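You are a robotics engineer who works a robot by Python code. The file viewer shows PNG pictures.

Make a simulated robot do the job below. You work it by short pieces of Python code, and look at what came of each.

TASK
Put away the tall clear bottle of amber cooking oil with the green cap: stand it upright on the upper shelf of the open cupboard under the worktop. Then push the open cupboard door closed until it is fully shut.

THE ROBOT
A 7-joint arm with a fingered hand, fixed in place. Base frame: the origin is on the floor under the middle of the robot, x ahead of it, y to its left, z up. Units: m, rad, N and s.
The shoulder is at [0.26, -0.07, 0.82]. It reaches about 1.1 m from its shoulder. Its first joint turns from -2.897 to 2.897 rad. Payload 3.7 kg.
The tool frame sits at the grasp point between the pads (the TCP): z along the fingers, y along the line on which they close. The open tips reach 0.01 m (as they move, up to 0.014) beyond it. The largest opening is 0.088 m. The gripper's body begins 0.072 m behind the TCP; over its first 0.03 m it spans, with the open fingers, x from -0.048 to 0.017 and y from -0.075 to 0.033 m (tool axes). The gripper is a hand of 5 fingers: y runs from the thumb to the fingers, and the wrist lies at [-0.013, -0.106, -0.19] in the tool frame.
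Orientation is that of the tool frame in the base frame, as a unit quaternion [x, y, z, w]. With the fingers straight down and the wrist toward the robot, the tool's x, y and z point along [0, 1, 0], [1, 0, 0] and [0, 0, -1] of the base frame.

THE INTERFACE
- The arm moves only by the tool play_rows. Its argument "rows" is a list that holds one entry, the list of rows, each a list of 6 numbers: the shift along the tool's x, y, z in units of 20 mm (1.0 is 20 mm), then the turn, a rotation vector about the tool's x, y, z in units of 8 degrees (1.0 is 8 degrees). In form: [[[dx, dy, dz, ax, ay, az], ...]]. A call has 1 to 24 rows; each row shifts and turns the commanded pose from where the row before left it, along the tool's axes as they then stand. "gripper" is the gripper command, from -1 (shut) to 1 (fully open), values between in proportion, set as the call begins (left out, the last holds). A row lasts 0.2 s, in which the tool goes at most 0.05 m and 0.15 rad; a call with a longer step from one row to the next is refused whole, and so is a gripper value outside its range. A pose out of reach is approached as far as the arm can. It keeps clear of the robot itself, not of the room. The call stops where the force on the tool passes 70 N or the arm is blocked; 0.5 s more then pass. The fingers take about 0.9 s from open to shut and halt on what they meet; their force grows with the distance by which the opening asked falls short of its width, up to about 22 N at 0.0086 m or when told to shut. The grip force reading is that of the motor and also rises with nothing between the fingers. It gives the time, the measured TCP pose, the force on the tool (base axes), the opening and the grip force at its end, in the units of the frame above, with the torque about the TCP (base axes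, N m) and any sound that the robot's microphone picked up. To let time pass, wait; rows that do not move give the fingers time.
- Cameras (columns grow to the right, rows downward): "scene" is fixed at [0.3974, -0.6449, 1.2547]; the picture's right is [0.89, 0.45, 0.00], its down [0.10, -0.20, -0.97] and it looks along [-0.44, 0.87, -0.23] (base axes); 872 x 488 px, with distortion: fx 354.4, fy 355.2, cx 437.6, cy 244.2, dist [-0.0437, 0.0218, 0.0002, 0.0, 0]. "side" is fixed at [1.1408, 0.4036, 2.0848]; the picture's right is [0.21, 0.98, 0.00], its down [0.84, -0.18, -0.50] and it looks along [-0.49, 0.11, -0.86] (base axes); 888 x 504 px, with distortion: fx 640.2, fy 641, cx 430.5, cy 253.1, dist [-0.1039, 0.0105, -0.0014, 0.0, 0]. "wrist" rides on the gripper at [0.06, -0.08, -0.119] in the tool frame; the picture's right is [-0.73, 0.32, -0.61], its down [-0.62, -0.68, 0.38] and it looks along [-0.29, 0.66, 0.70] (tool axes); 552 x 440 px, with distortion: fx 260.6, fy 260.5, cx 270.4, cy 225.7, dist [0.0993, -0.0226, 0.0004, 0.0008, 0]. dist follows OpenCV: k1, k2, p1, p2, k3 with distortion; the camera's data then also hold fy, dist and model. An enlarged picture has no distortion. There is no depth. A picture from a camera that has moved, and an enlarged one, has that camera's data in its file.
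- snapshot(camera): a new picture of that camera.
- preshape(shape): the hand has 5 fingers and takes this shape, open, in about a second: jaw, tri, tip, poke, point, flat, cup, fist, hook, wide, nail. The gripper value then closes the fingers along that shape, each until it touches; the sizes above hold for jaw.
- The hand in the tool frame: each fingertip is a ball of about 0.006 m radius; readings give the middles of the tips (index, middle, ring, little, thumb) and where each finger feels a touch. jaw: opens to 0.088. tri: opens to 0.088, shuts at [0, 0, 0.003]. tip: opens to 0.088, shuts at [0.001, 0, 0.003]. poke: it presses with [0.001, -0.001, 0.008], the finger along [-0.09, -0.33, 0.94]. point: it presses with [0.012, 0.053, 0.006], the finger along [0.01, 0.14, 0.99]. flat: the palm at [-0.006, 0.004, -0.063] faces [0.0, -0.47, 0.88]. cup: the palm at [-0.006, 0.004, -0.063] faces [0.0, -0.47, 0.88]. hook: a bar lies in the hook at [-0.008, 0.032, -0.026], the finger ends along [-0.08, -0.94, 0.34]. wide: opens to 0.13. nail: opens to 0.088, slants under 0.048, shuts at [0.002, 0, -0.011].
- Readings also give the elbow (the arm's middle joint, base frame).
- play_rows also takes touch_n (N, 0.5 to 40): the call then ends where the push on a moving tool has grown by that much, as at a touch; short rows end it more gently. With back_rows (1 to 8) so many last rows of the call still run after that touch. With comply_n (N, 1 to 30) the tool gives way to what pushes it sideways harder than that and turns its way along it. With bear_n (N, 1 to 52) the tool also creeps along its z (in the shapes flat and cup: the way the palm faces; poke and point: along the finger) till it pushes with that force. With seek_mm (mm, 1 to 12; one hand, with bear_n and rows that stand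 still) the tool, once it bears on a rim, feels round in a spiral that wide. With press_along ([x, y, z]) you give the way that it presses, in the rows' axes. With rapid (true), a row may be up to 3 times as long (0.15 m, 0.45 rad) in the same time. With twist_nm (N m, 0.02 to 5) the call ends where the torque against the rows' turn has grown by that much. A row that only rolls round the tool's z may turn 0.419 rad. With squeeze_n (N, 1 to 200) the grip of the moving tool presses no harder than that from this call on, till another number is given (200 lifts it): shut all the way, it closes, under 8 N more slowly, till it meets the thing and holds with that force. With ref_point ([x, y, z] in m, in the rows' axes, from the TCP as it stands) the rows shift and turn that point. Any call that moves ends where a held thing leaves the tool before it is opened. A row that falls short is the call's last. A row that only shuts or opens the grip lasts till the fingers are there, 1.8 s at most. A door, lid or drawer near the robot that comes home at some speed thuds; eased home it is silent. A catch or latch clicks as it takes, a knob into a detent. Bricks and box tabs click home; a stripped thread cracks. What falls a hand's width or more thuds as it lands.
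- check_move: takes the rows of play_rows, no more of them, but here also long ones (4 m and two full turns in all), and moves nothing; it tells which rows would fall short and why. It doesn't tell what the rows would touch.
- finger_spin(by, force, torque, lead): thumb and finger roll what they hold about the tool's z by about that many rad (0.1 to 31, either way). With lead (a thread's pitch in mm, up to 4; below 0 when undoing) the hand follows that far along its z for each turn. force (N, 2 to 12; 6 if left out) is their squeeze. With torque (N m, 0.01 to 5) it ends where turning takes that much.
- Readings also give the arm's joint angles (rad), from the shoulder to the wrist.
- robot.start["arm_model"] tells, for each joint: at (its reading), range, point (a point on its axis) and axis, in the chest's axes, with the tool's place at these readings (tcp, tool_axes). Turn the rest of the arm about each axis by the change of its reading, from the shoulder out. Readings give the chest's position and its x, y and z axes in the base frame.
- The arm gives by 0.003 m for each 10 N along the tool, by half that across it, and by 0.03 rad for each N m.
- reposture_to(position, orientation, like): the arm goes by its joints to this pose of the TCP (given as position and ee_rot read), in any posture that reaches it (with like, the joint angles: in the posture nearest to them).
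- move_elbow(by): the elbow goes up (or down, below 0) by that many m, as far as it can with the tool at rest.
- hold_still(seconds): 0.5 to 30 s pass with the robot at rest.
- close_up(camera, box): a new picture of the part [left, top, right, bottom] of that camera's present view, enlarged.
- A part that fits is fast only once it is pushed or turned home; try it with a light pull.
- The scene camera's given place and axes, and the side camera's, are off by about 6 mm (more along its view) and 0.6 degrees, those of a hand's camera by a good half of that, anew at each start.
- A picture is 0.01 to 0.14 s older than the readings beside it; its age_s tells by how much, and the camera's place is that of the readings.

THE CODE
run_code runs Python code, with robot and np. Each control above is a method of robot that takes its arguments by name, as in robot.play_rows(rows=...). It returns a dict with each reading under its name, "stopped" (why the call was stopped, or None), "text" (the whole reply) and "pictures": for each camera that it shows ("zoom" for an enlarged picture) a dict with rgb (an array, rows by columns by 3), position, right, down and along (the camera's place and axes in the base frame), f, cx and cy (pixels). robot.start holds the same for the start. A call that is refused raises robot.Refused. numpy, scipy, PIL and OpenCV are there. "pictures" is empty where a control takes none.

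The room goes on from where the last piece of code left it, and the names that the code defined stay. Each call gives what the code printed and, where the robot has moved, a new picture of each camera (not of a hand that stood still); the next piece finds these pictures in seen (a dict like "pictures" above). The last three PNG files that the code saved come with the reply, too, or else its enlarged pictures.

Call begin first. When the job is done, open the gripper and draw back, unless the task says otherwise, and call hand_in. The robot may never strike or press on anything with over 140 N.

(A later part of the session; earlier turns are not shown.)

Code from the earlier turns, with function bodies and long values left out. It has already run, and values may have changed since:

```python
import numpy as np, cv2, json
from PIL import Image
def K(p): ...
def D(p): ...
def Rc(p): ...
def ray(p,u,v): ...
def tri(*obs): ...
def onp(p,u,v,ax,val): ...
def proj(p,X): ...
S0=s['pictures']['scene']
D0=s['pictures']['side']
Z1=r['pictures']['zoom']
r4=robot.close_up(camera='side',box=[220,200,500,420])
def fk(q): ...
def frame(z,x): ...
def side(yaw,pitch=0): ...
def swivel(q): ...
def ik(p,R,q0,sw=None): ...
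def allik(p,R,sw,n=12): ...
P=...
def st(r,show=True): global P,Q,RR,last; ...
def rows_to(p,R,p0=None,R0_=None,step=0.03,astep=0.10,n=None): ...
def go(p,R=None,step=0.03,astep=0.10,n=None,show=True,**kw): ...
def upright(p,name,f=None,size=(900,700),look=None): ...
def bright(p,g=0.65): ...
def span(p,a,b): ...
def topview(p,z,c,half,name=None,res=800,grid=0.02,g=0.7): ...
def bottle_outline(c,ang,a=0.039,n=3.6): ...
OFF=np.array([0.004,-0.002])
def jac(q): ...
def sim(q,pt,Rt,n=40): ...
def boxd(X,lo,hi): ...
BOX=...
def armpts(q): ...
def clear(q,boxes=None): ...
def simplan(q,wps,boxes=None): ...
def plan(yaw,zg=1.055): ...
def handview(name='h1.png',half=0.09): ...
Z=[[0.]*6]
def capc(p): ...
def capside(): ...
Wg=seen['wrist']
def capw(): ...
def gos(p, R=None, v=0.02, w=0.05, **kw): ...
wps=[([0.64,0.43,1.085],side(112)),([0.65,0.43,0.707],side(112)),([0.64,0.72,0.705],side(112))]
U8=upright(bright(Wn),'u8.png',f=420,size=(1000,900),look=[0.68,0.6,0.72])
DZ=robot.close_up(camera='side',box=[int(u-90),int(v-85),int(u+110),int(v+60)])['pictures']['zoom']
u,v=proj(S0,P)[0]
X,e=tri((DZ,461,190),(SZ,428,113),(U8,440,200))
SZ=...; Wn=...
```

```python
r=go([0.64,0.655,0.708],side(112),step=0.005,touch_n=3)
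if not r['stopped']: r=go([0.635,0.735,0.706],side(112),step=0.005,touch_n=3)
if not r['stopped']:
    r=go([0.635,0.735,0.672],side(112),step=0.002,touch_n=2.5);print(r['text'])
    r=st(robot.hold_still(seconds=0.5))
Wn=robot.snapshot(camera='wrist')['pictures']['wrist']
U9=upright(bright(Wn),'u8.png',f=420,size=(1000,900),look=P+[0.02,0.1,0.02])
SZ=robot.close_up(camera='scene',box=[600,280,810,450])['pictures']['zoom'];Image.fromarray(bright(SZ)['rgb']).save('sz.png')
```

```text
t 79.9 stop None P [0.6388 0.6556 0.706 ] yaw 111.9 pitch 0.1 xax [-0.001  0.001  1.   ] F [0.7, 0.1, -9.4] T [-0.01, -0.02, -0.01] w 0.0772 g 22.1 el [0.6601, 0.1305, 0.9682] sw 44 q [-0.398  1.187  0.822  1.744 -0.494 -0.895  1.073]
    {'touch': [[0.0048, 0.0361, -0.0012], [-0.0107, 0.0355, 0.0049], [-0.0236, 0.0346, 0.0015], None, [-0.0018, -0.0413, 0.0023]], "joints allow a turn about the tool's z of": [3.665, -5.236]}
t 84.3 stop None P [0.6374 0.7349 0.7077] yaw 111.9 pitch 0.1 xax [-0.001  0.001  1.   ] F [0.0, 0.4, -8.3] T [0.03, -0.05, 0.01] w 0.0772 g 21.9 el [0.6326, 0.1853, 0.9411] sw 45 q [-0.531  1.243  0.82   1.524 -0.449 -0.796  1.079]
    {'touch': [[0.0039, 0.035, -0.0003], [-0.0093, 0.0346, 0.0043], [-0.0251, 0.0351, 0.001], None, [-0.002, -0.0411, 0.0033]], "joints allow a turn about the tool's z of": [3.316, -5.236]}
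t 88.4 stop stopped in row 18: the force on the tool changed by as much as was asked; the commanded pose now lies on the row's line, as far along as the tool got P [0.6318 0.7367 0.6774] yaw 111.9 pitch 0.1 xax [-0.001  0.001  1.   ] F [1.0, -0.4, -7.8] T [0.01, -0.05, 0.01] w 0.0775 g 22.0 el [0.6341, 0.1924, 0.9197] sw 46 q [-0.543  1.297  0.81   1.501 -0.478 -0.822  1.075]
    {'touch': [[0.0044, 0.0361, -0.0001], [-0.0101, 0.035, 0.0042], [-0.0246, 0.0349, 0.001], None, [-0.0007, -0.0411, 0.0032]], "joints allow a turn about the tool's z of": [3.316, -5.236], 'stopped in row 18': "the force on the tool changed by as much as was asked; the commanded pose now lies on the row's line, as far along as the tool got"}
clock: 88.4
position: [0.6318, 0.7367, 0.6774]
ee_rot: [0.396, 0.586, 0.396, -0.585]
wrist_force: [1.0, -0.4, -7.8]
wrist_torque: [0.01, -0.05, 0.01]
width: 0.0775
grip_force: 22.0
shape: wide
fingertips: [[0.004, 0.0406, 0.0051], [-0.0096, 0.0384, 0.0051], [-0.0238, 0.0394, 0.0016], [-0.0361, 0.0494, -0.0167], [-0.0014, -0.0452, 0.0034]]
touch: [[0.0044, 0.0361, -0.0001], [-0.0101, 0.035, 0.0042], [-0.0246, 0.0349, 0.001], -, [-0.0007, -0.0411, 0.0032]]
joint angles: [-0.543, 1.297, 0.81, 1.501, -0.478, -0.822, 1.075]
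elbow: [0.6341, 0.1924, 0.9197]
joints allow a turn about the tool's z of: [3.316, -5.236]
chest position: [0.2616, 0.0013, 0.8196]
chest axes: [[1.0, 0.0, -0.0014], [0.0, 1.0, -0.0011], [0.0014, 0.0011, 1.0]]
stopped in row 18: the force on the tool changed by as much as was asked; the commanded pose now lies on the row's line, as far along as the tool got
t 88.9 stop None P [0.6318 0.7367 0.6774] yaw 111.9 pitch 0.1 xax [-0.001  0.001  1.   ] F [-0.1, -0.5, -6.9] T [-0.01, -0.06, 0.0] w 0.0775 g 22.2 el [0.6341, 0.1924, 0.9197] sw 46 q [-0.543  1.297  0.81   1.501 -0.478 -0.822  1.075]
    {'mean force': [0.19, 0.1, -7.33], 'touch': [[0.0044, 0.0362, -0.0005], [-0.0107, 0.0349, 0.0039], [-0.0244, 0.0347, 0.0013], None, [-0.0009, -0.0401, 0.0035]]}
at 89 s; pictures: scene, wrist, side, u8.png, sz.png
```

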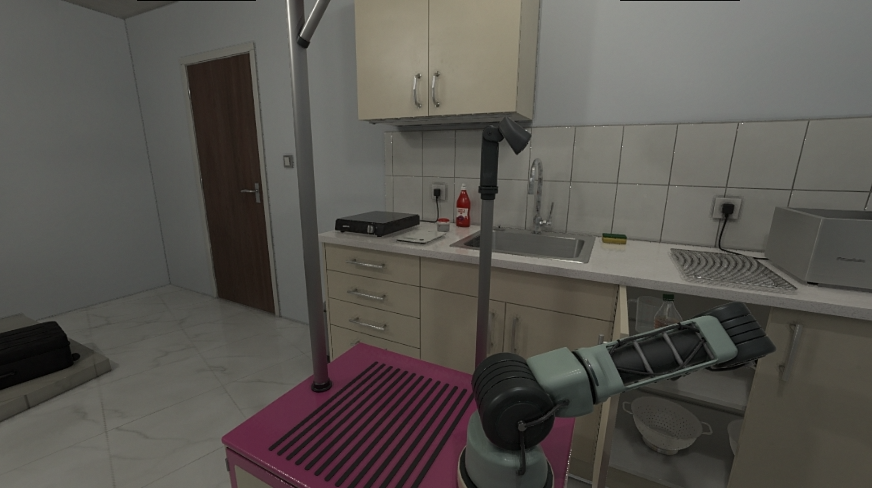

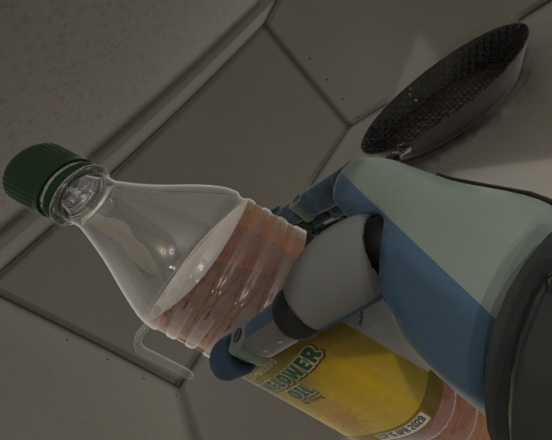

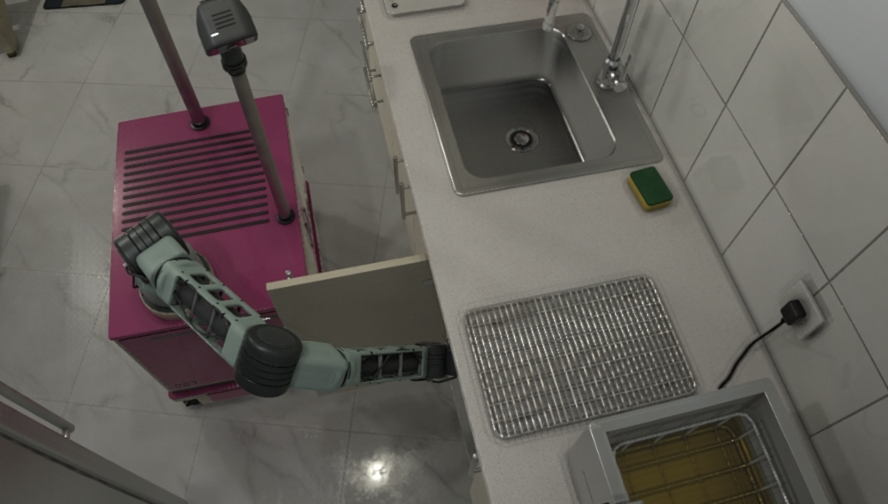

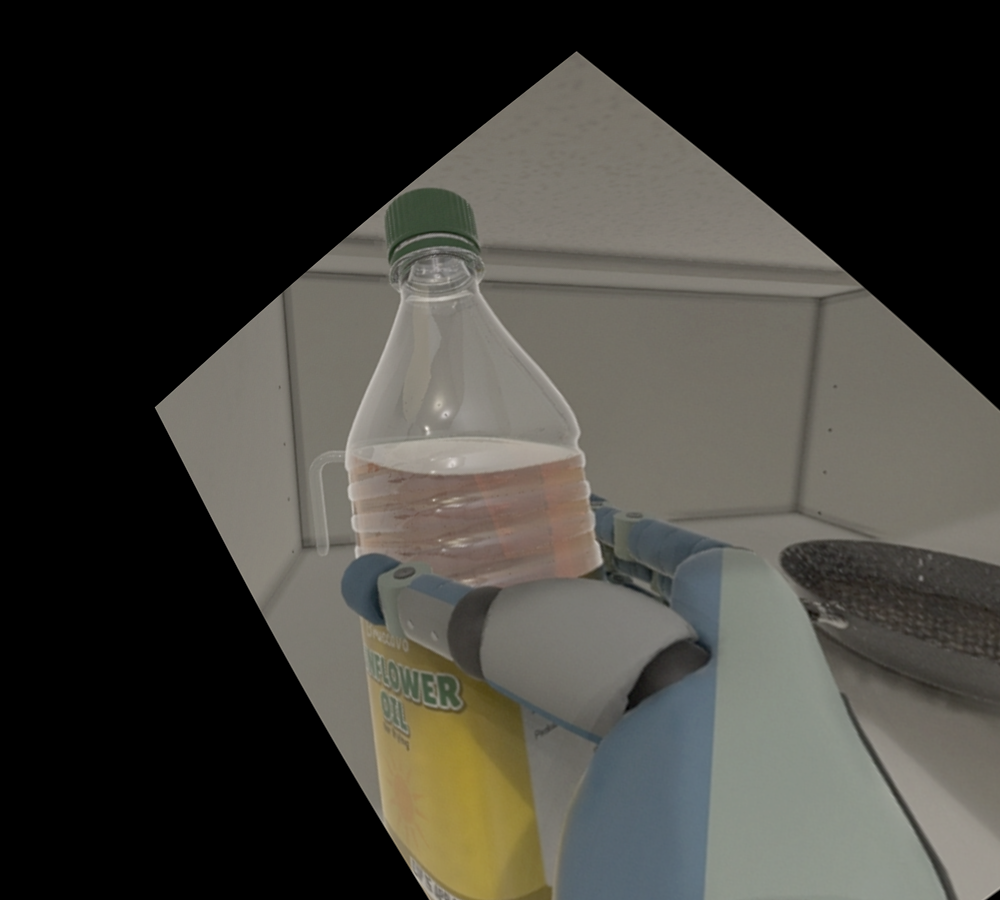

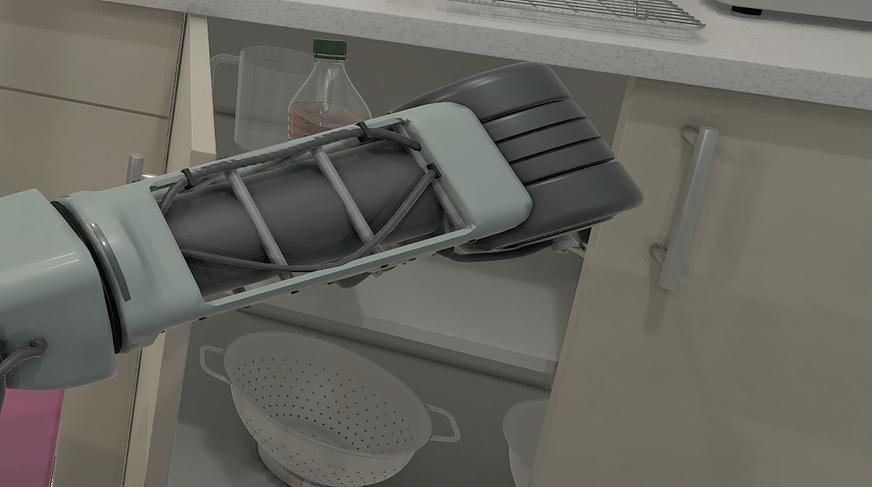

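```python
def capw():
    w=robot.snapshot(camera='wrist')['pictures']['wrist'];a=cv2.GaussianBlur(np.asarray(w['rgb']),(5,5),0).astype(float)[:260,:160]
    m=(a[...,1]>1.25*a[...,0])&(a[...,1]>1.15*a[...,2]);ys,xs=np.nonzero(m);return (round(xs.mean(),1),round(ys.mean(),1),len(xs))
a=cv2.GaussianBlur(np.asarray(Wg['rgb']),(5,5),0).astype(float)[:260,:160];m=(a[...,1]>1.25*a[...,0])&(a[...,1]>1.15*a[...,2]);print('upright ref',np.nonzero(m)[1].mean(),np.nonzero(m)[0].mean(),m.sum())
print(capw())
def rel(dx,dy,dz,n=3,hold=3,**kw):
    return st(robot.play_rows(rows=[[[dx/n/0.02,dy/n/0.02,dz/n/0.02,0,0,0]]*n+Z*hold],**kw),False)
for dx,dz in ((-0.003,-0.008),(-0.0025,-0.008),(-0.002,-0.008)):
    r=rel(dx,0,dz);print(P,r['mean force'],r['wrist_torque'],r['width'],r['stopped'],capw())
    if r['stopped'] or r['mean force'][2]>5: break
Wn=robot.snapshot(camera='wrist')['pictures']['wrist']
U9=upright(bright(Wn),'u8.png',f=420,size=(1000,900),look=P+0.012*RR[:,2]+[0,0,0.06])
SZ=robot.close_up(camera='scene',box=[600,280,810,450])['pictures']['zoom'];Image.fromarray(bright(SZ)['rgb']).save('sz.png')
```

```text
upright ref 23.50176 105.2464 3125
(np.float64(36.2), np.float64(172.9), 2473)
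[0.6375 0.7291 0.6755] [0.29, 0.5, -2.44] [0.13, -0.14, 0.0] 0.0771 None (np.float64(31.7), np.float64(159.9), 2831)
[0.6416 0.7204 0.6732] [0.57, 0.04, 2.31] [0.18, -0.11, 0.01] 0.0771 None (np.float64(29.8), np.float64(146.5), 2980)
[0.6446 0.7123 0.6713] [0.52, -0.9, 3.45] [0.16, -0.05, -0.04] 0.0772 None (np.float64(28.4), np.float64(134.8), 3238)
at 93 s; pictures: scene, wrist, side, u8.png, sz.png
```

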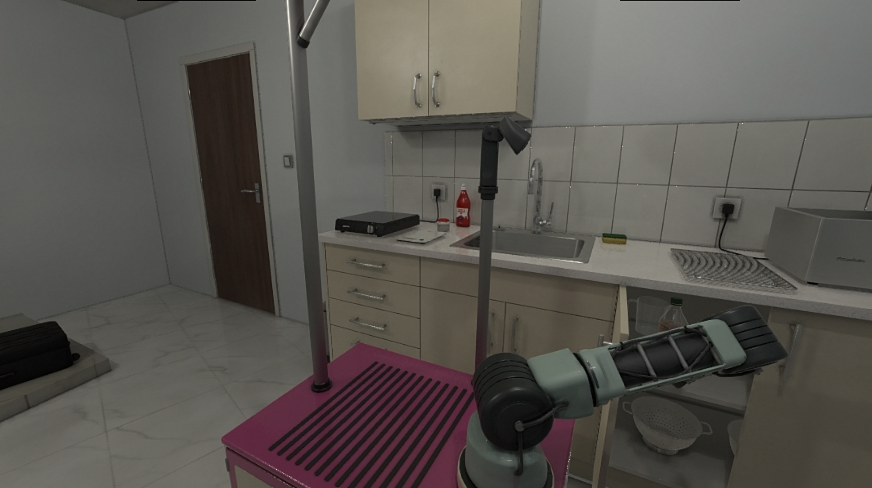

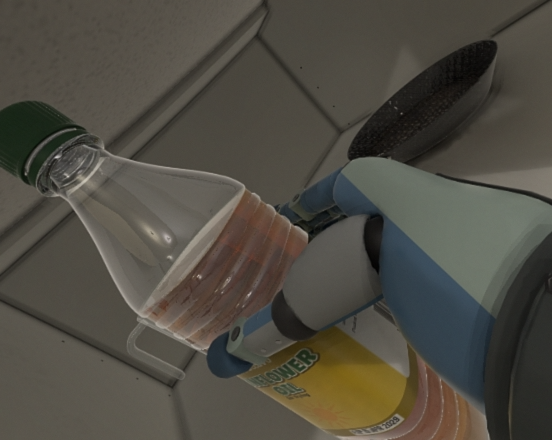

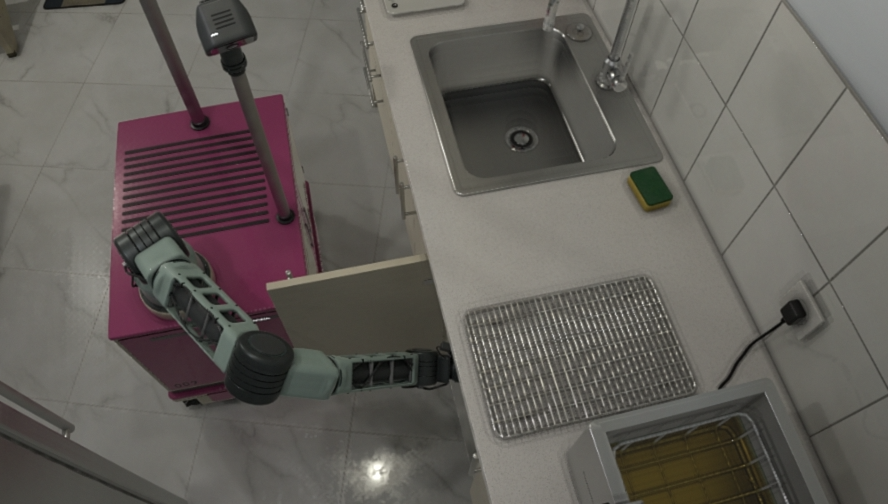

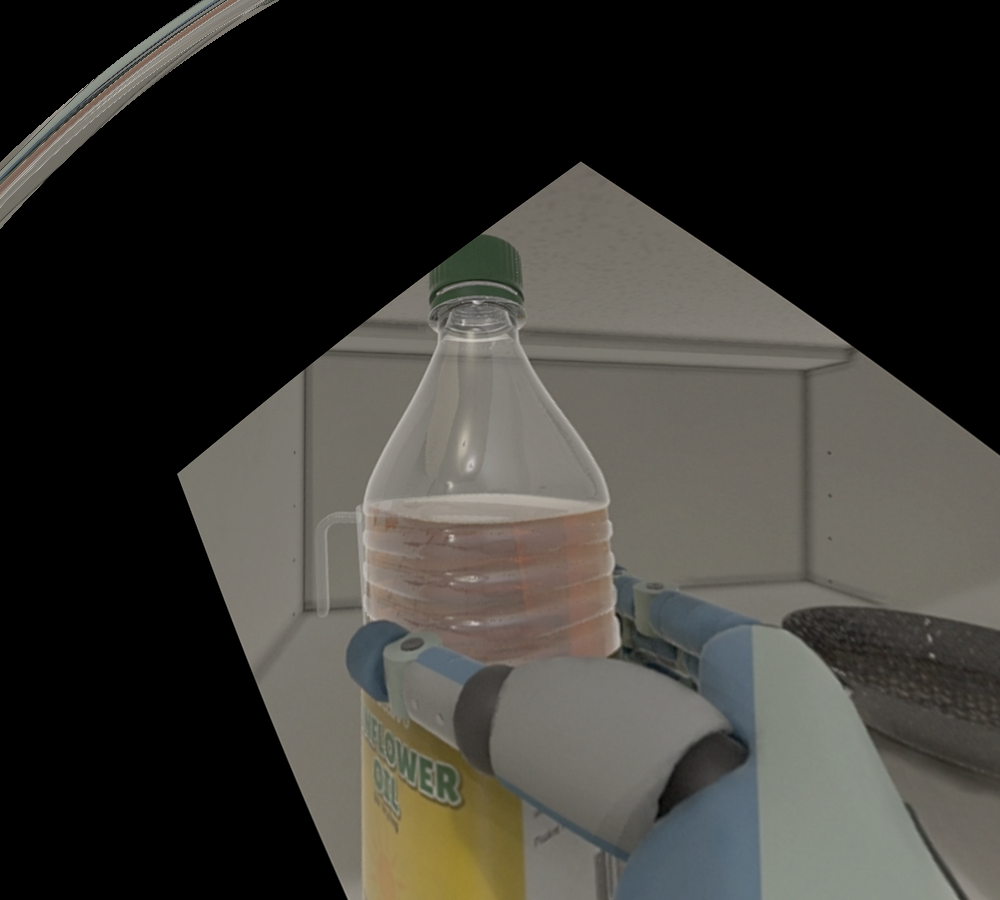

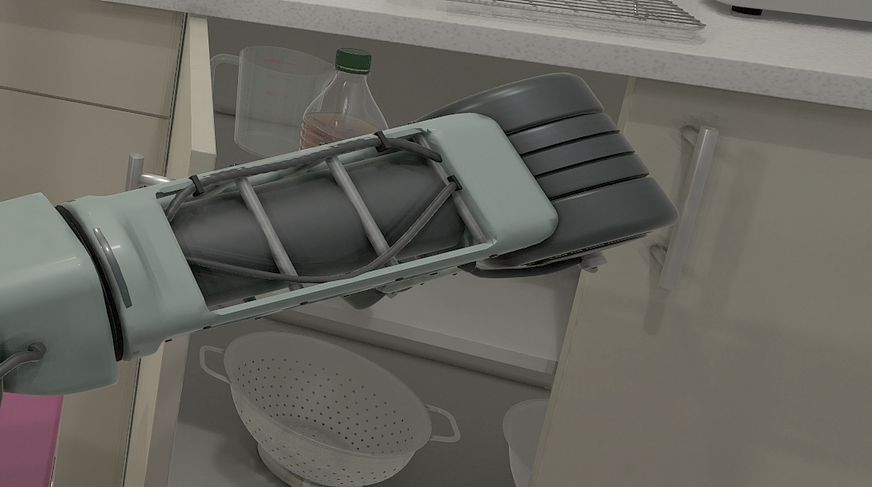

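```python
for dx,dz in ((-0.0005,-0.005),(-0.0005,-0.004)):
    r=rel(dx,0,dz);print(P,r['mean force'],r['wrist_torque'],r['width'],r['stopped'],capw())
Wn=robot.snapshot(camera='wrist')['pictures']['wrist']
SZ=robot.close_up(camera='scene',box=[630,280,730,350])['pictures']['zoom'];Image.fromarray(bright(SZ)['rgb']).save('sz.png')
U9=upright(bright(Wn),'u8.png',f=420,size=(1000,900),look=P+0.012*RR[:,2]+[0,0,0.06])
```

```text
[0.6451 0.7084 0.6701] [0.73, -0.84, 4.37] [0.2, -0.05, -0.01] 0.0772 None (np.float64(27.0), np.float64(129.4), 3336)
[0.6463 0.7041 0.6695] [0.06, -1.42, 4.01] [0.19, -0.04, -0.02] 0.0772 None (np.float64(27.7), np.float64(125.1), 3540)
at 96 s; pictures: scene, wrist, side, sz.png, u8.png
```

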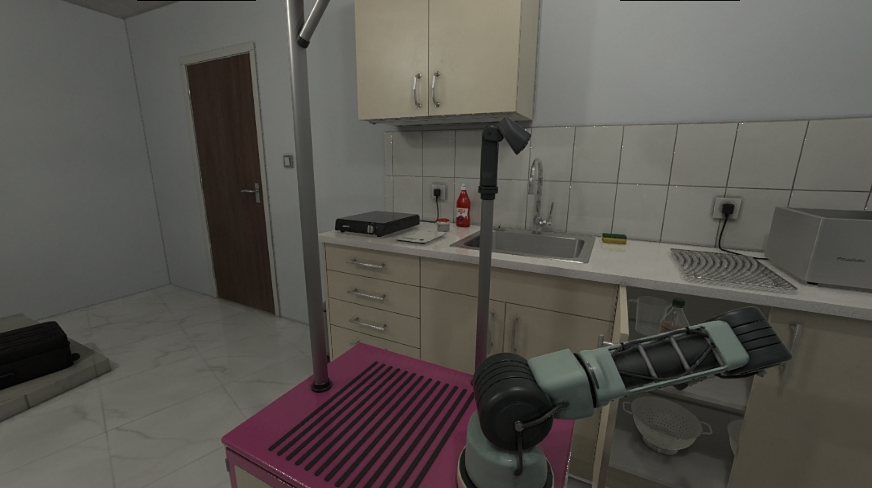

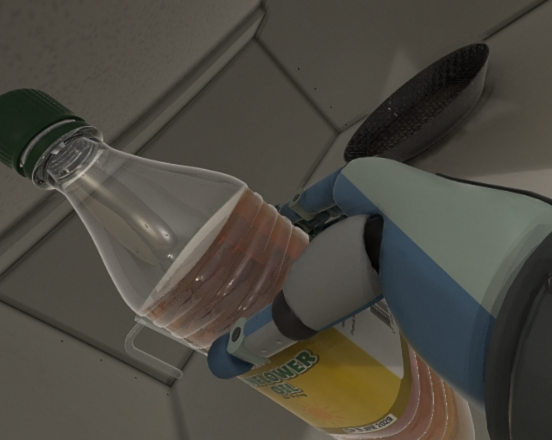

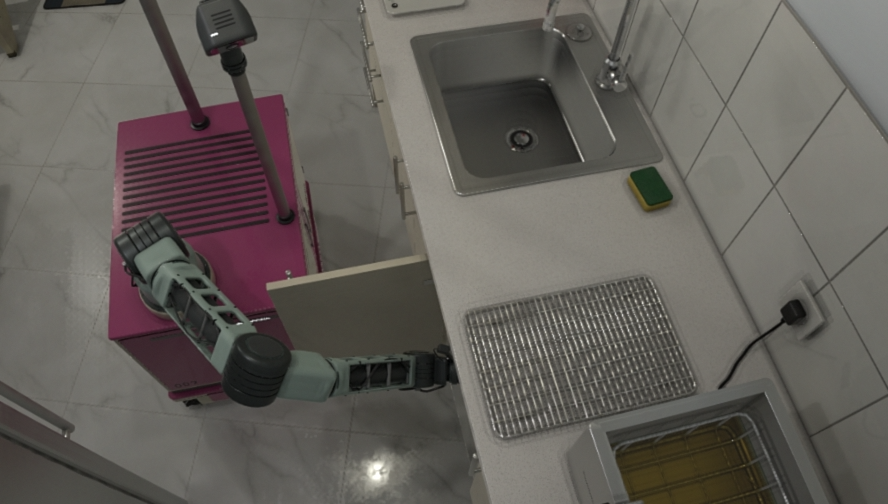

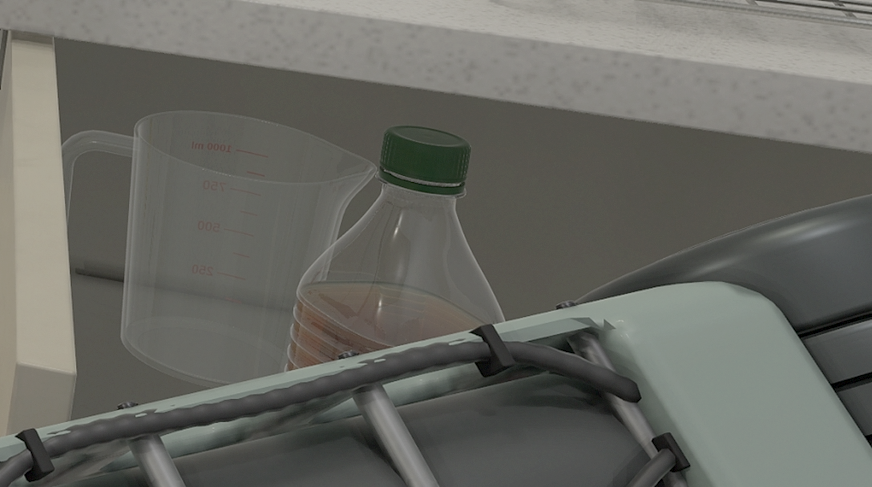

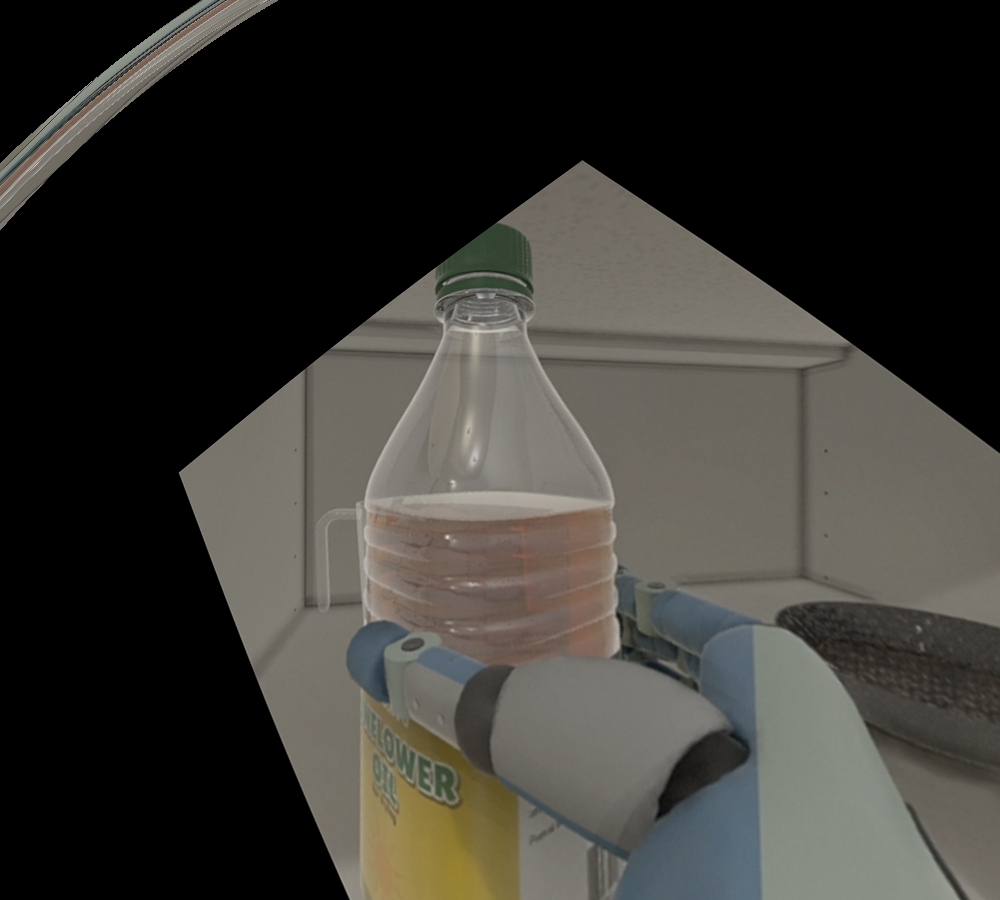

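```python
r=rel(0.0005,0,-0.003);print(P,r['mean force'],r['wrist_torque'],r['width'],r['stopped'],capw())
r=st(robot.play_rows(rows=[Z*5],gripper=-1,squeeze_n=6));print(capw())
r=st(robot.play_rows(rows=[Z*5],gripper=-1,squeeze_n=1.5));print(capw())
r=st(robot.play_rows(rows=[Z*5],gripper=0.45));print(capw())
r=st(robot.play_rows(rows=[Z*5],gripper=0.9));print(capw())
```

```text
[0.647  0.7042 0.6702] [-0.48, -0.96, 0.75] [0.13, 0.1, 0.02] 0.0772 None (np.float64(26.3), np.float64(126.0), 3407)
t 98.5 stop None P [0.6473 0.7024 0.6688] yaw 112.1 pitch -0.0 xax [-0.003 -0.002  1.   ] F [-0.5, -0.9, 0.8] T [0.03, -0.03, 0.01] w 0.0793 g 6.1 el [0.6527, 0.1665, 0.9188] sw 45 q [-0.478  1.29   0.806  1.571 -0.527 -0.85   1.091]
    {'mean force': [-0.03, -0.95, 0.27], 'touch': [[0.0055, 0.0372, -0.0025], [-0.0088, 0.0362, 0.0042], [-0.0234, 0.0366, 0.0013], None, [0.0008, -0.0383, -0.0112]], "joints allow a turn about the tool's z of": [3.491, -5.236]}
(np.float64(28.3), np.float64(121.4), 3607)
t 99.9 stop None P [0.6473 0.7025 0.6686] yaw 112.1 pitch 0.1 xax [-0.001  0.001  1.   ] F [-0.1, -2.0, 0.9] T [0.03, -0.03, 0.0] w 0.078 g 1.8 el [0.6527, 0.1665, 0.9188] sw 45 q [-0.478  1.29   0.806  1.571 -0.525 -0.848  1.091]
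    {'mean force': [-0.17, -1.67, 0.38], 'touch': [None, [-0.0094, 0.0358, 0.0027], [-0.0238, 0.0365, 0.0001], None, [0.0002, -0.0396, -0.0105]], "joints allow a turn about the tool's z of": [3.491, -5.236]}
(np.float64(27.5), np.float64(120.0), 3598)
t 103.0 stop None P [0.6475 0.7024 0.6678] yaw 111.9 pitch -0.0 xax [0. 0. 1.] F [0.3, 0.7, 1.1] T [0.0, 0.0, 0.0] w 0.0915 g 0.0 el [0.6483, 0.166, 0.9191] sw 46 q [-0.48   1.293  0.806  1.569 -0.525 -0.85   1.089]
    {'mean force': [-0.14, -0.51, -0.19], "joints allow a turn about the tool's z of": [3.491, -5.236]}
(np.float64(24.6), np.float64(110.9), 3478)
t 104.7 stop None P [0.6475 0.7024 0.6678] yaw 111.9 pitch -0.0 xax [0. 0. 1.] F [-0.3, 0.1, 0.3] T [-0.02, 0.02, 0.03] w 0.1223 g 0.0 el [0.6483, 0.166, 0.9191] sw 46 q [-0.48   1.293  0.806  1.569 -0.525 -0.85   1.089]
    {'mean force': [0.12, 0.1, 0.05], "joints allow a turn about the tool's z of": [3.491, -5.236]}
(np.float64(24.4), np.float64(111.0), 3434)
at 105 s; pictures: scene, wrist, side
```

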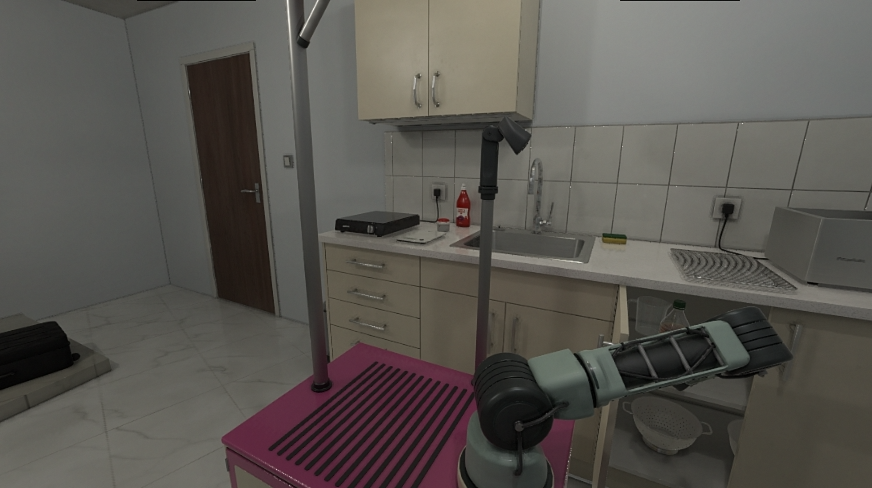

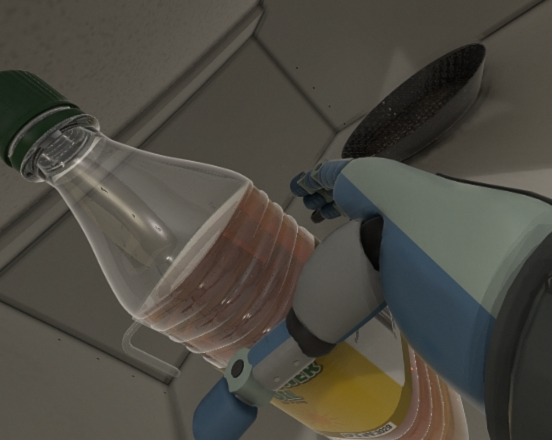

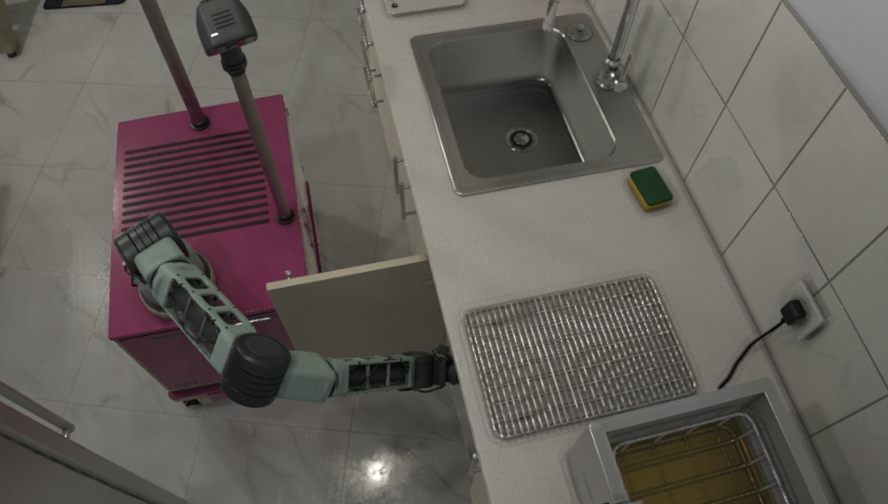

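```python
r=go(P-0.06*RR[:,2],side(112),step=0.005,touch_n=3)
if not r['stopped']:
    r=gos([0.665,0.44,0.68],side(112),v=0.03)
    Wn=robot.snapshot(camera='wrist')['pictures']['wrist']
    U10=upright(bright(Wn),'u8.png',f=480,size=(1000,900),look=[0.66,0.71,0.66])
```

```text
t 107.7 stop None P [0.6708 0.6456 0.6663] yaw 112.4 pitch 0.1 xax [-0.     0.002  1.   ] F [-0.2, 0.2, -0.1] T [0.0, -0.01, -0.01] w 0.1223 g 0.1 el [0.6719, 0.1185, 0.932] sw 45 q [-0.367  1.267  0.803  1.677 -0.609 -0.873  1.122]
    {"joints allow a turn about the tool's z of": [3.665, -5.061]}
t 110.7 stop None P [0.665  0.442  0.6807] yaw 111.9 pitch 0.0 xax [-0.007 -0.002  1.   ] F [-0.2, 0.4, 0.1] T [-0.01, -0.03, 0.01] w 0.1223 g 0.1 el [0.6949, -0.0288, 0.9905] sw 41 q [-0.033  1.129  0.756  2.128 -0.778 -1.058  1.121]
    {"joints allow a turn about the tool's z of": [4.189, -5.585]}
at 111 s; pictures: scene, wrist, side, u8.png
```

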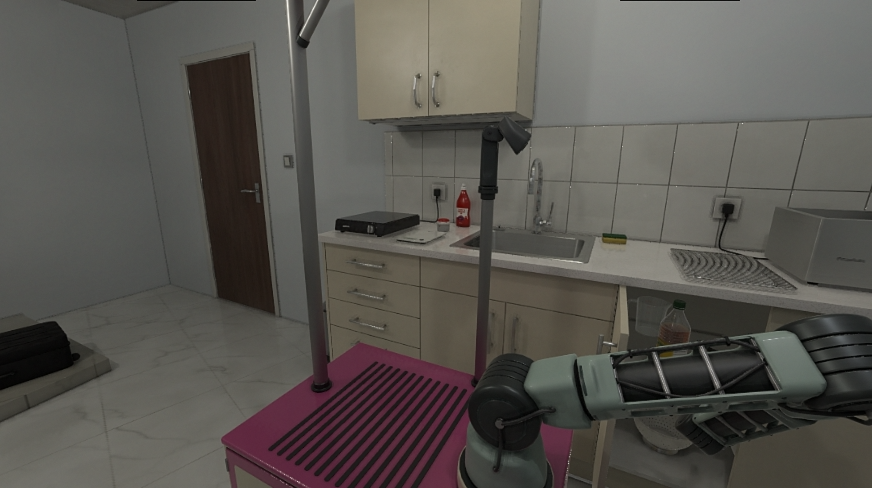

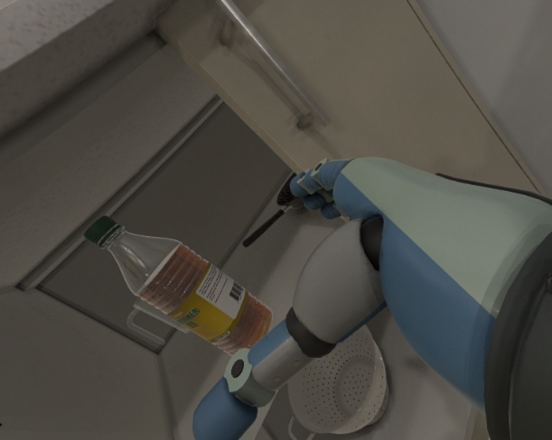

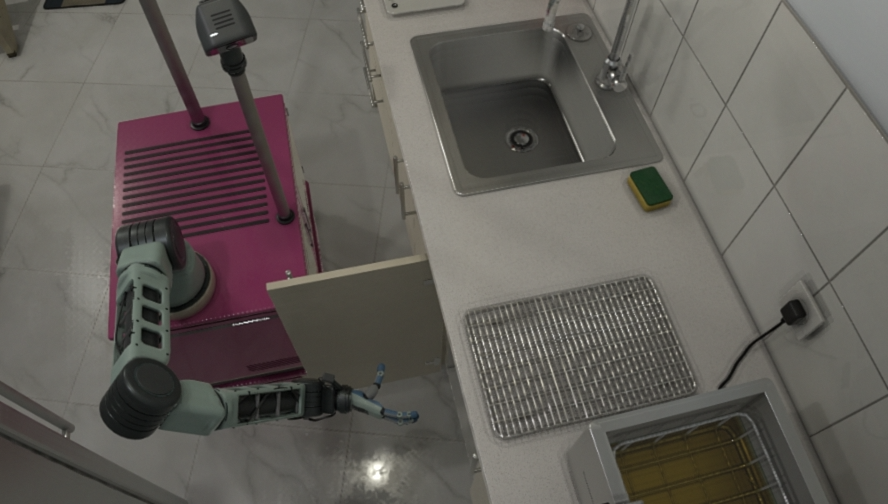

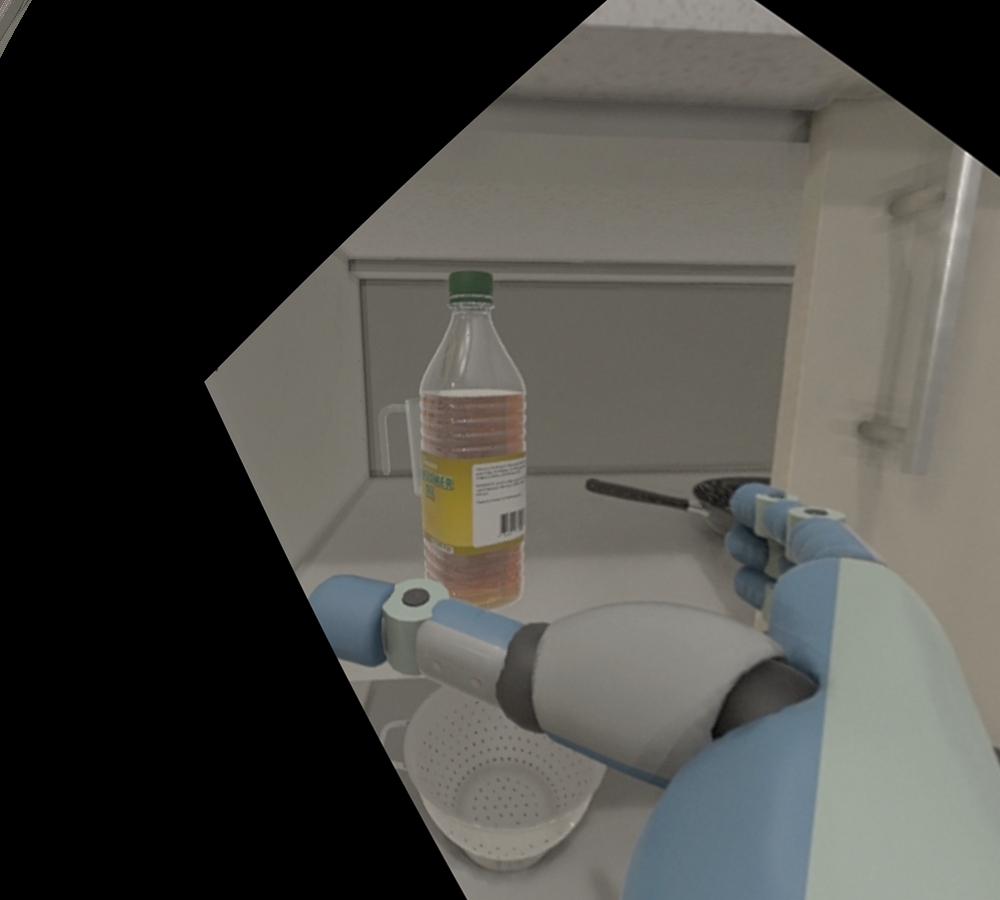

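```python
r=gos([0.65,0.44,1.08],side(112),v=0.04)
DR=r4['pictures']['zoom']
for n_,uv in dict(outer_tip=(234,190),inner_tip=(238,207),outer_h=(596,122),inner_h=(601,137)).items(): print(n_,onp(DR,*uv,2,0.874)-np.r_[OFF,0])
print('handle top',tri((DR,284,163),(Z1,309,173)),'bottom',onp(Z1,296,292,1,0.235))
def down(psi,pitch):
    a=np.radians(psi);b=np.radians(pitch);h=np.array([np.cos(a),np.sin(a),0])
    return frame(h*np.cos(b)-np.array([0,0,np.sin(b)]),[-h[1],h[0],0])
TIP=np.array([0.012,0.053,0.006])
H=np.array([0.45,0.562])
def push_pose(th,rad=0.24,off=0.014):
    # th: door angle from closed (deg); fingertip on the outer face
    a=np.radians(th);d=np.array([np.cos(a),-np.sin(a)]);nrm=np.array([-np.sin(a),-np.cos(a)])
    f=1-th/90;R=down(22+58*f,72-27*f);tip=np.r_[H+rad*d+off*nrm,0.825-0.025*f]
    return tip-R@TIP,R
p0,Rp=push_pose(90,off=0.05);print(p0)
for sw in (-20,0,20,40):
    for q in allik(p0+[0,0,0.15],Rp,sw,n=6): print(sw,q.round(2),fk(q)[2][3].round(2),fk(q)[2][5].round(2))
```

```text
t 114.1 stop None P [0.6523 0.4396 1.0793] yaw 111.9 pitch 0.1 xax [0.004 0.004 1.   ] F [1.0, -0.2, 0.5] T [0.01, -0.01, 0.02] w 0.1223 g 0.0 el [0.4596, -0.1162, 1.2404] sw 28 q [ 0.433  0.431  1.375  2.053 -0.742 -0.525  1.791]
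    {"joints allow a turn about the tool's z of": [3.316, -6.283]}
outer_tip [0.4456 0.1958 0.874 ]
inner_tip [0.4644 0.1979 0.874 ]
outer_h [0.4457 0.5453 0.874 ]
inner_h [0.4631 0.5465 0.874 ]
handle top (array([0.4035, 0.2393, 0.8396]), [0.0061, 0.0061]) bottom [0.3989 0.235  0.6822]
[0.356  0.2913 0.8143]
-20 [-0.83 -0.39  0.69  2.36 -0.88  0.83  1.68] [ 0.14 -0.16  1.26] [0.21 0.22 1.11]
0 [-1.74 -0.28 -0.    2.36 -1.1   1.11  1.91] [ 0.27 -0.16  1.28] [0.21 0.22 1.11]
20 [-2.64 -0.39 -0.69  2.36 -1.23  1.42  2.04] [ 0.4  -0.12  1.26] [0.21 0.22 1.11]
20 [ 0.5   0.39  2.45  2.36 -1.24  1.42  2.04] [ 0.4  -0.12  1.26] [0.21 0.22 1.11]
at 114 s; pictures: scene, wrist, side
```

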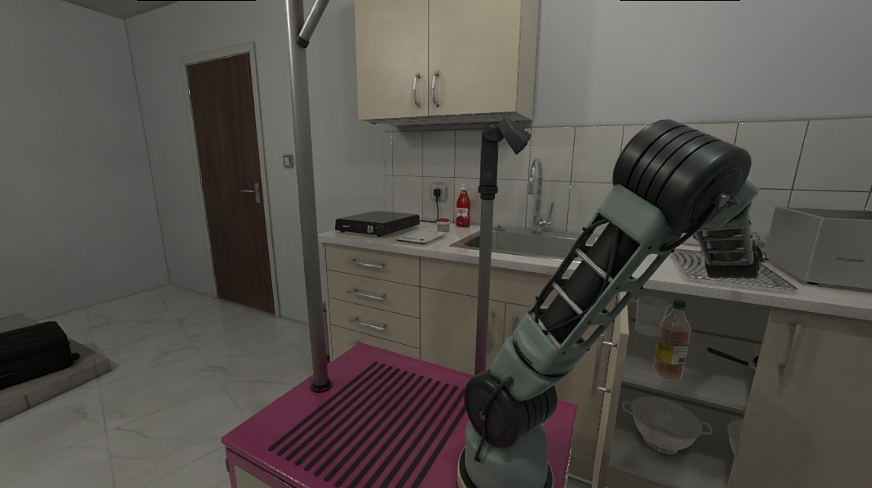

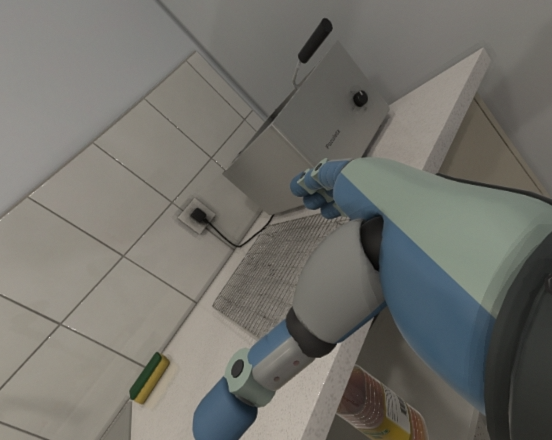

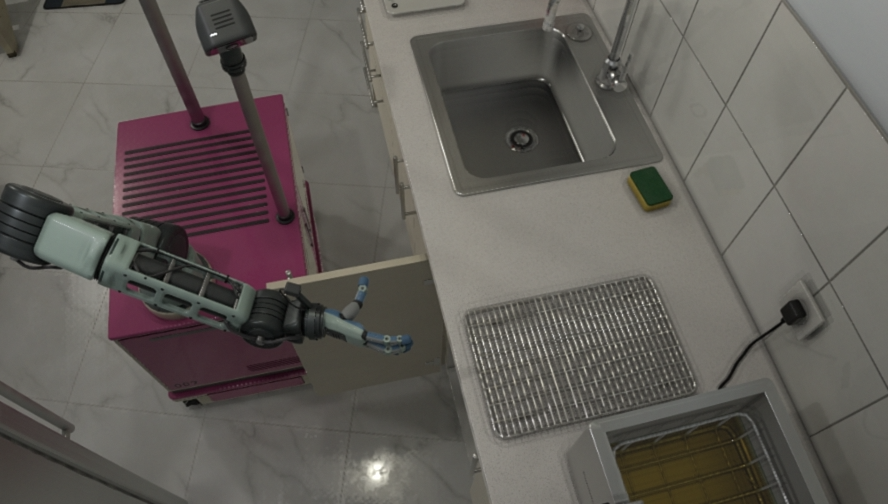

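```python
S_placed=robot.close_up(camera='scene',box=[560,250,872,488])['pictures']['zoom']
H=np.array([0.453,0.562])
def push_pose(th,rad=0.22,off=0.015):
    a=np.radians(th);d=np.array([np.cos(a),-np.sin(a)]);nrm=np.array([-np.sin(a),-np.cos(a)])
    f=1-th/90;R=down(12+68*f,82-37*f);tip=np.r_[H+rad*d+off*nrm,0.835-0.035*f]
    return tip-R@TIP,R
p0,Rp=push_pose(90,off=0.05);print(p0)
B2={'top':BOX['top'],'fridge':BOX['fridge'],'pole':(np.array([0.075,0.195,0.6]),np.array([0.125,0.245,1.25])),'head':(np.array([0.05,0.16,1.25]),np.array([0.23,0.28,1.42]))}
arc=[push_pose(t) for t in (90,75,60,45,30,15,0)]
print('rows from here');simplan(Q,[([0.50,0.42,1.05],down(60,50)),(p0+[0,0,0.15],Rp),(p0,Rp)]+arc,B2)
for sw in (-10,10,30):
    for q in allik(p0+[0,0,0.15],Rp,sw,n=5):
        print('start',sw,q.round(2));simplan(q,[(p0,Rp)]+arc[::2],B2)
```

```text
[0.3533 0.3192 0.8336]
rows from here
[0.5  0.42 1.05] [ 0.49 -0.71  1.06  2.24 -1.04 -0.74  1.48] sw -50 el [0.02 0.1  1.19] {'top': 0.2, 'fridge': 0.173, 'pole': -0.011, 'head': -0.016} lim 0.32 minq6 0.52
[0.353 0.319 0.984] [ 0.42 -1.26  0.85  2.17 -2.34 -1.14  3.24] sw -97 el [-0.13  0.14  0.99] {'top': 0.221, 'fridge': 0.386, 'pole': -0.05, 'head': 0.003} lim -0.23 minq6 0.42
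[0.353 0.319 0.834] [ 0.37 -1.4   1.11  2.41 -2.1  -0.95  3.23] sw -94 el [-0.15  0.13  0.92] {'top': 0.18, 'fridge': 0.386, 'pole': -0.05, 'head': 0.036} lim -0.23 minq6 0.95
[0.388 0.319 0.834] [ 0.45 -1.34  1.13  2.41 -2.05 -0.89  3.14] sw -90 el [-0.13  0.16  0.94] {'top': 0.18, 'fridge': 0.386, 'pole': -0.05, 'head': 0.178} lim -0.22 minq6 0.89
[0.452 0.314 0.822] [ 0.51 -1.15  1.24  2.51 -1.63 -0.6   2.56] sw -75 el [-0.09  0.17  1.02] {'top': 0.181, 'fridge': 0.386, 'pole': -0.05, 'head': 0.175} lim -0.12 minq6 0.60
[0.514 0.325 0.811] [ 0.75 -1.18  1.31  2.54 -1.06 -0.81  1.89] sw -75 el [-0.03  0.25  1.01] {'top': 0.198, 'fridge': 0.386, 'pole': -0.05, 'head': 0.161} lim 0.02 minq6 0.58
[0.572 0.351 0.799] [ 1.   -1.23  1.41  2.5  -0.76 -1.13  1.58] sw -76 el [0.06 0.32 0.98] {'top': 0.13, 'fridge': 0.386, 'pole': -0.055, 'head': 0.168} lim 0.02 minq6 0.82
[0.62  0.392 0.788] [ 1.21 -1.26  1.54  2.39 -0.57 -1.38  1.42] sw -75 el [0.14 0.36 0.96] {'top': 0.088, 'fridge': 0.386, 'pole': -0.055, 'head': 0.187} lim 0.07 minq6 1.14
[0.656 0.444 0.777] [ 1.37 -1.29  1.65  2.23 -0.43 -1.56  1.33] sw -74 el [0.21 0.38 0.95] {'top': 0.065, 'fridge': 0.386, 'pole': -0.037, 'head': 0.212} lim 0.18 minq6 1.39
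[0.678 0.504 0.767] [ 1.48 -1.32  1.75  2.03 -0.33 -1.68  1.28] sw -72 el [0.26 0.39 0.93] {'top': 0.055, 'fridge': 0.386, 'pole': 0.016, 'head': 0.234} lim 0.15 minq6 1.56
start -10 [-0.97 -0.23  0.58  2.17 -0.74  1.08  1.68]
[0.353 0.319 0.834] [-0.97  0.    0.7   2.41 -1.04  0.95  2.19] sw 0 el [ 0.26 -0.03  1.29] {'top': 0.18, 'fridge': 0.379, 'pole': 0.043, 'head': -0.007} lim 0.16 minq6 0.95
[0.388 0.319 0.834] [-0.92  0.    0.65  2.41 -1.09  0.89  2.15] sw 0 el [ 0.26 -0.03  1.29] {'top': 0.18, 'fridge': 0.375, 'pole': 0.045, 'head': 0.025} lim 0.16 minq6 0.89
[0.514 0.325 0.811] [-0.71  0.06  0.46  2.54 -2.19  0.61  2.6 ] sw 2 el [ 0.3  -0.01  1.28] {'top': 0.181, 'fridge': 0.352, 'pole': 0.081, 'head': 0.032} lim 0.02 minq6 0.61
[0.62  0.392 0.788] [-0.43  0.36  0.46  2.39 -3.25  0.77  3.03] sw 9 el [0.43 0.03 1.24] {'top': 0.165, 'fridge': 0.279, 'pole': 0.188, 'head': 0.092} lim -0.39 minq6 0.61
[0.678 0.504 0.767] [-0.32  0.71  0.55  2.03 -3.9   0.85  3.2 ] sw 20 el [0.57 0.05 1.15] {'top': 0.088, 'fridge': 0.237, 'pole': 0.242, 'head': 0.161} lim -1.03 minq6 0.78
start 10 [-2.36 -0.23 -0.59  2.17 -0.95  1.33  1.91]
[0.353 0.319 0.834] [-2.33  0.   -0.67  2.41 -1.04  0.95  2.19] sw 0 el [ 0.25 -0.03  1.29] {'top': 0.18, 'fridge': 0.283, 'pole': 0.043, 'head': 0.004} lim 0.16 minq6 0.95
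[0.388 0.319 0.834] [-2.28  0.   -0.72  2.41 -1.09  0.89  2.15] sw 0 el [ 0.26 -0.03  1.29] {'top': 0.18, 'fridge': 0.375, 'pole': 0.045, 'head': 0.024} lim 0.16 minq6 0.89
[0.514 0.325 0.811] [-2.04  0.08 -0.9   2.55 -2.27  0.53  2.71] sw -4 el [0.26 0.   1.28] {'top': 0.181, 'fridge': 0.371, 'pole': 0.081, 'head': 0.033} lim 0.02 minq6 0.53
[0.62  0.392 0.788] [-1.41  0.4  -0.66  2.39 -3.51  0.86  3.55] sw -14 el [0.32 0.13 1.24] {'top': 0.165, 'fridge': 0.386, 'pole': 0.105, 'head': -0.001} lim -0.65 minq6 0.52
[0.678 0.504 0.767] [-1.17  0.7  -0.54  2.03 -3.84  1.26  3.71] sw -19 el [0.41 0.23 1.15] {'top': 0.088, 'fridge': 0.386, 'pole': 0.12, 'head': 0.011} lim -0.98 minq6 0.89
at 114 s; pictures: 154_zoom.png
```

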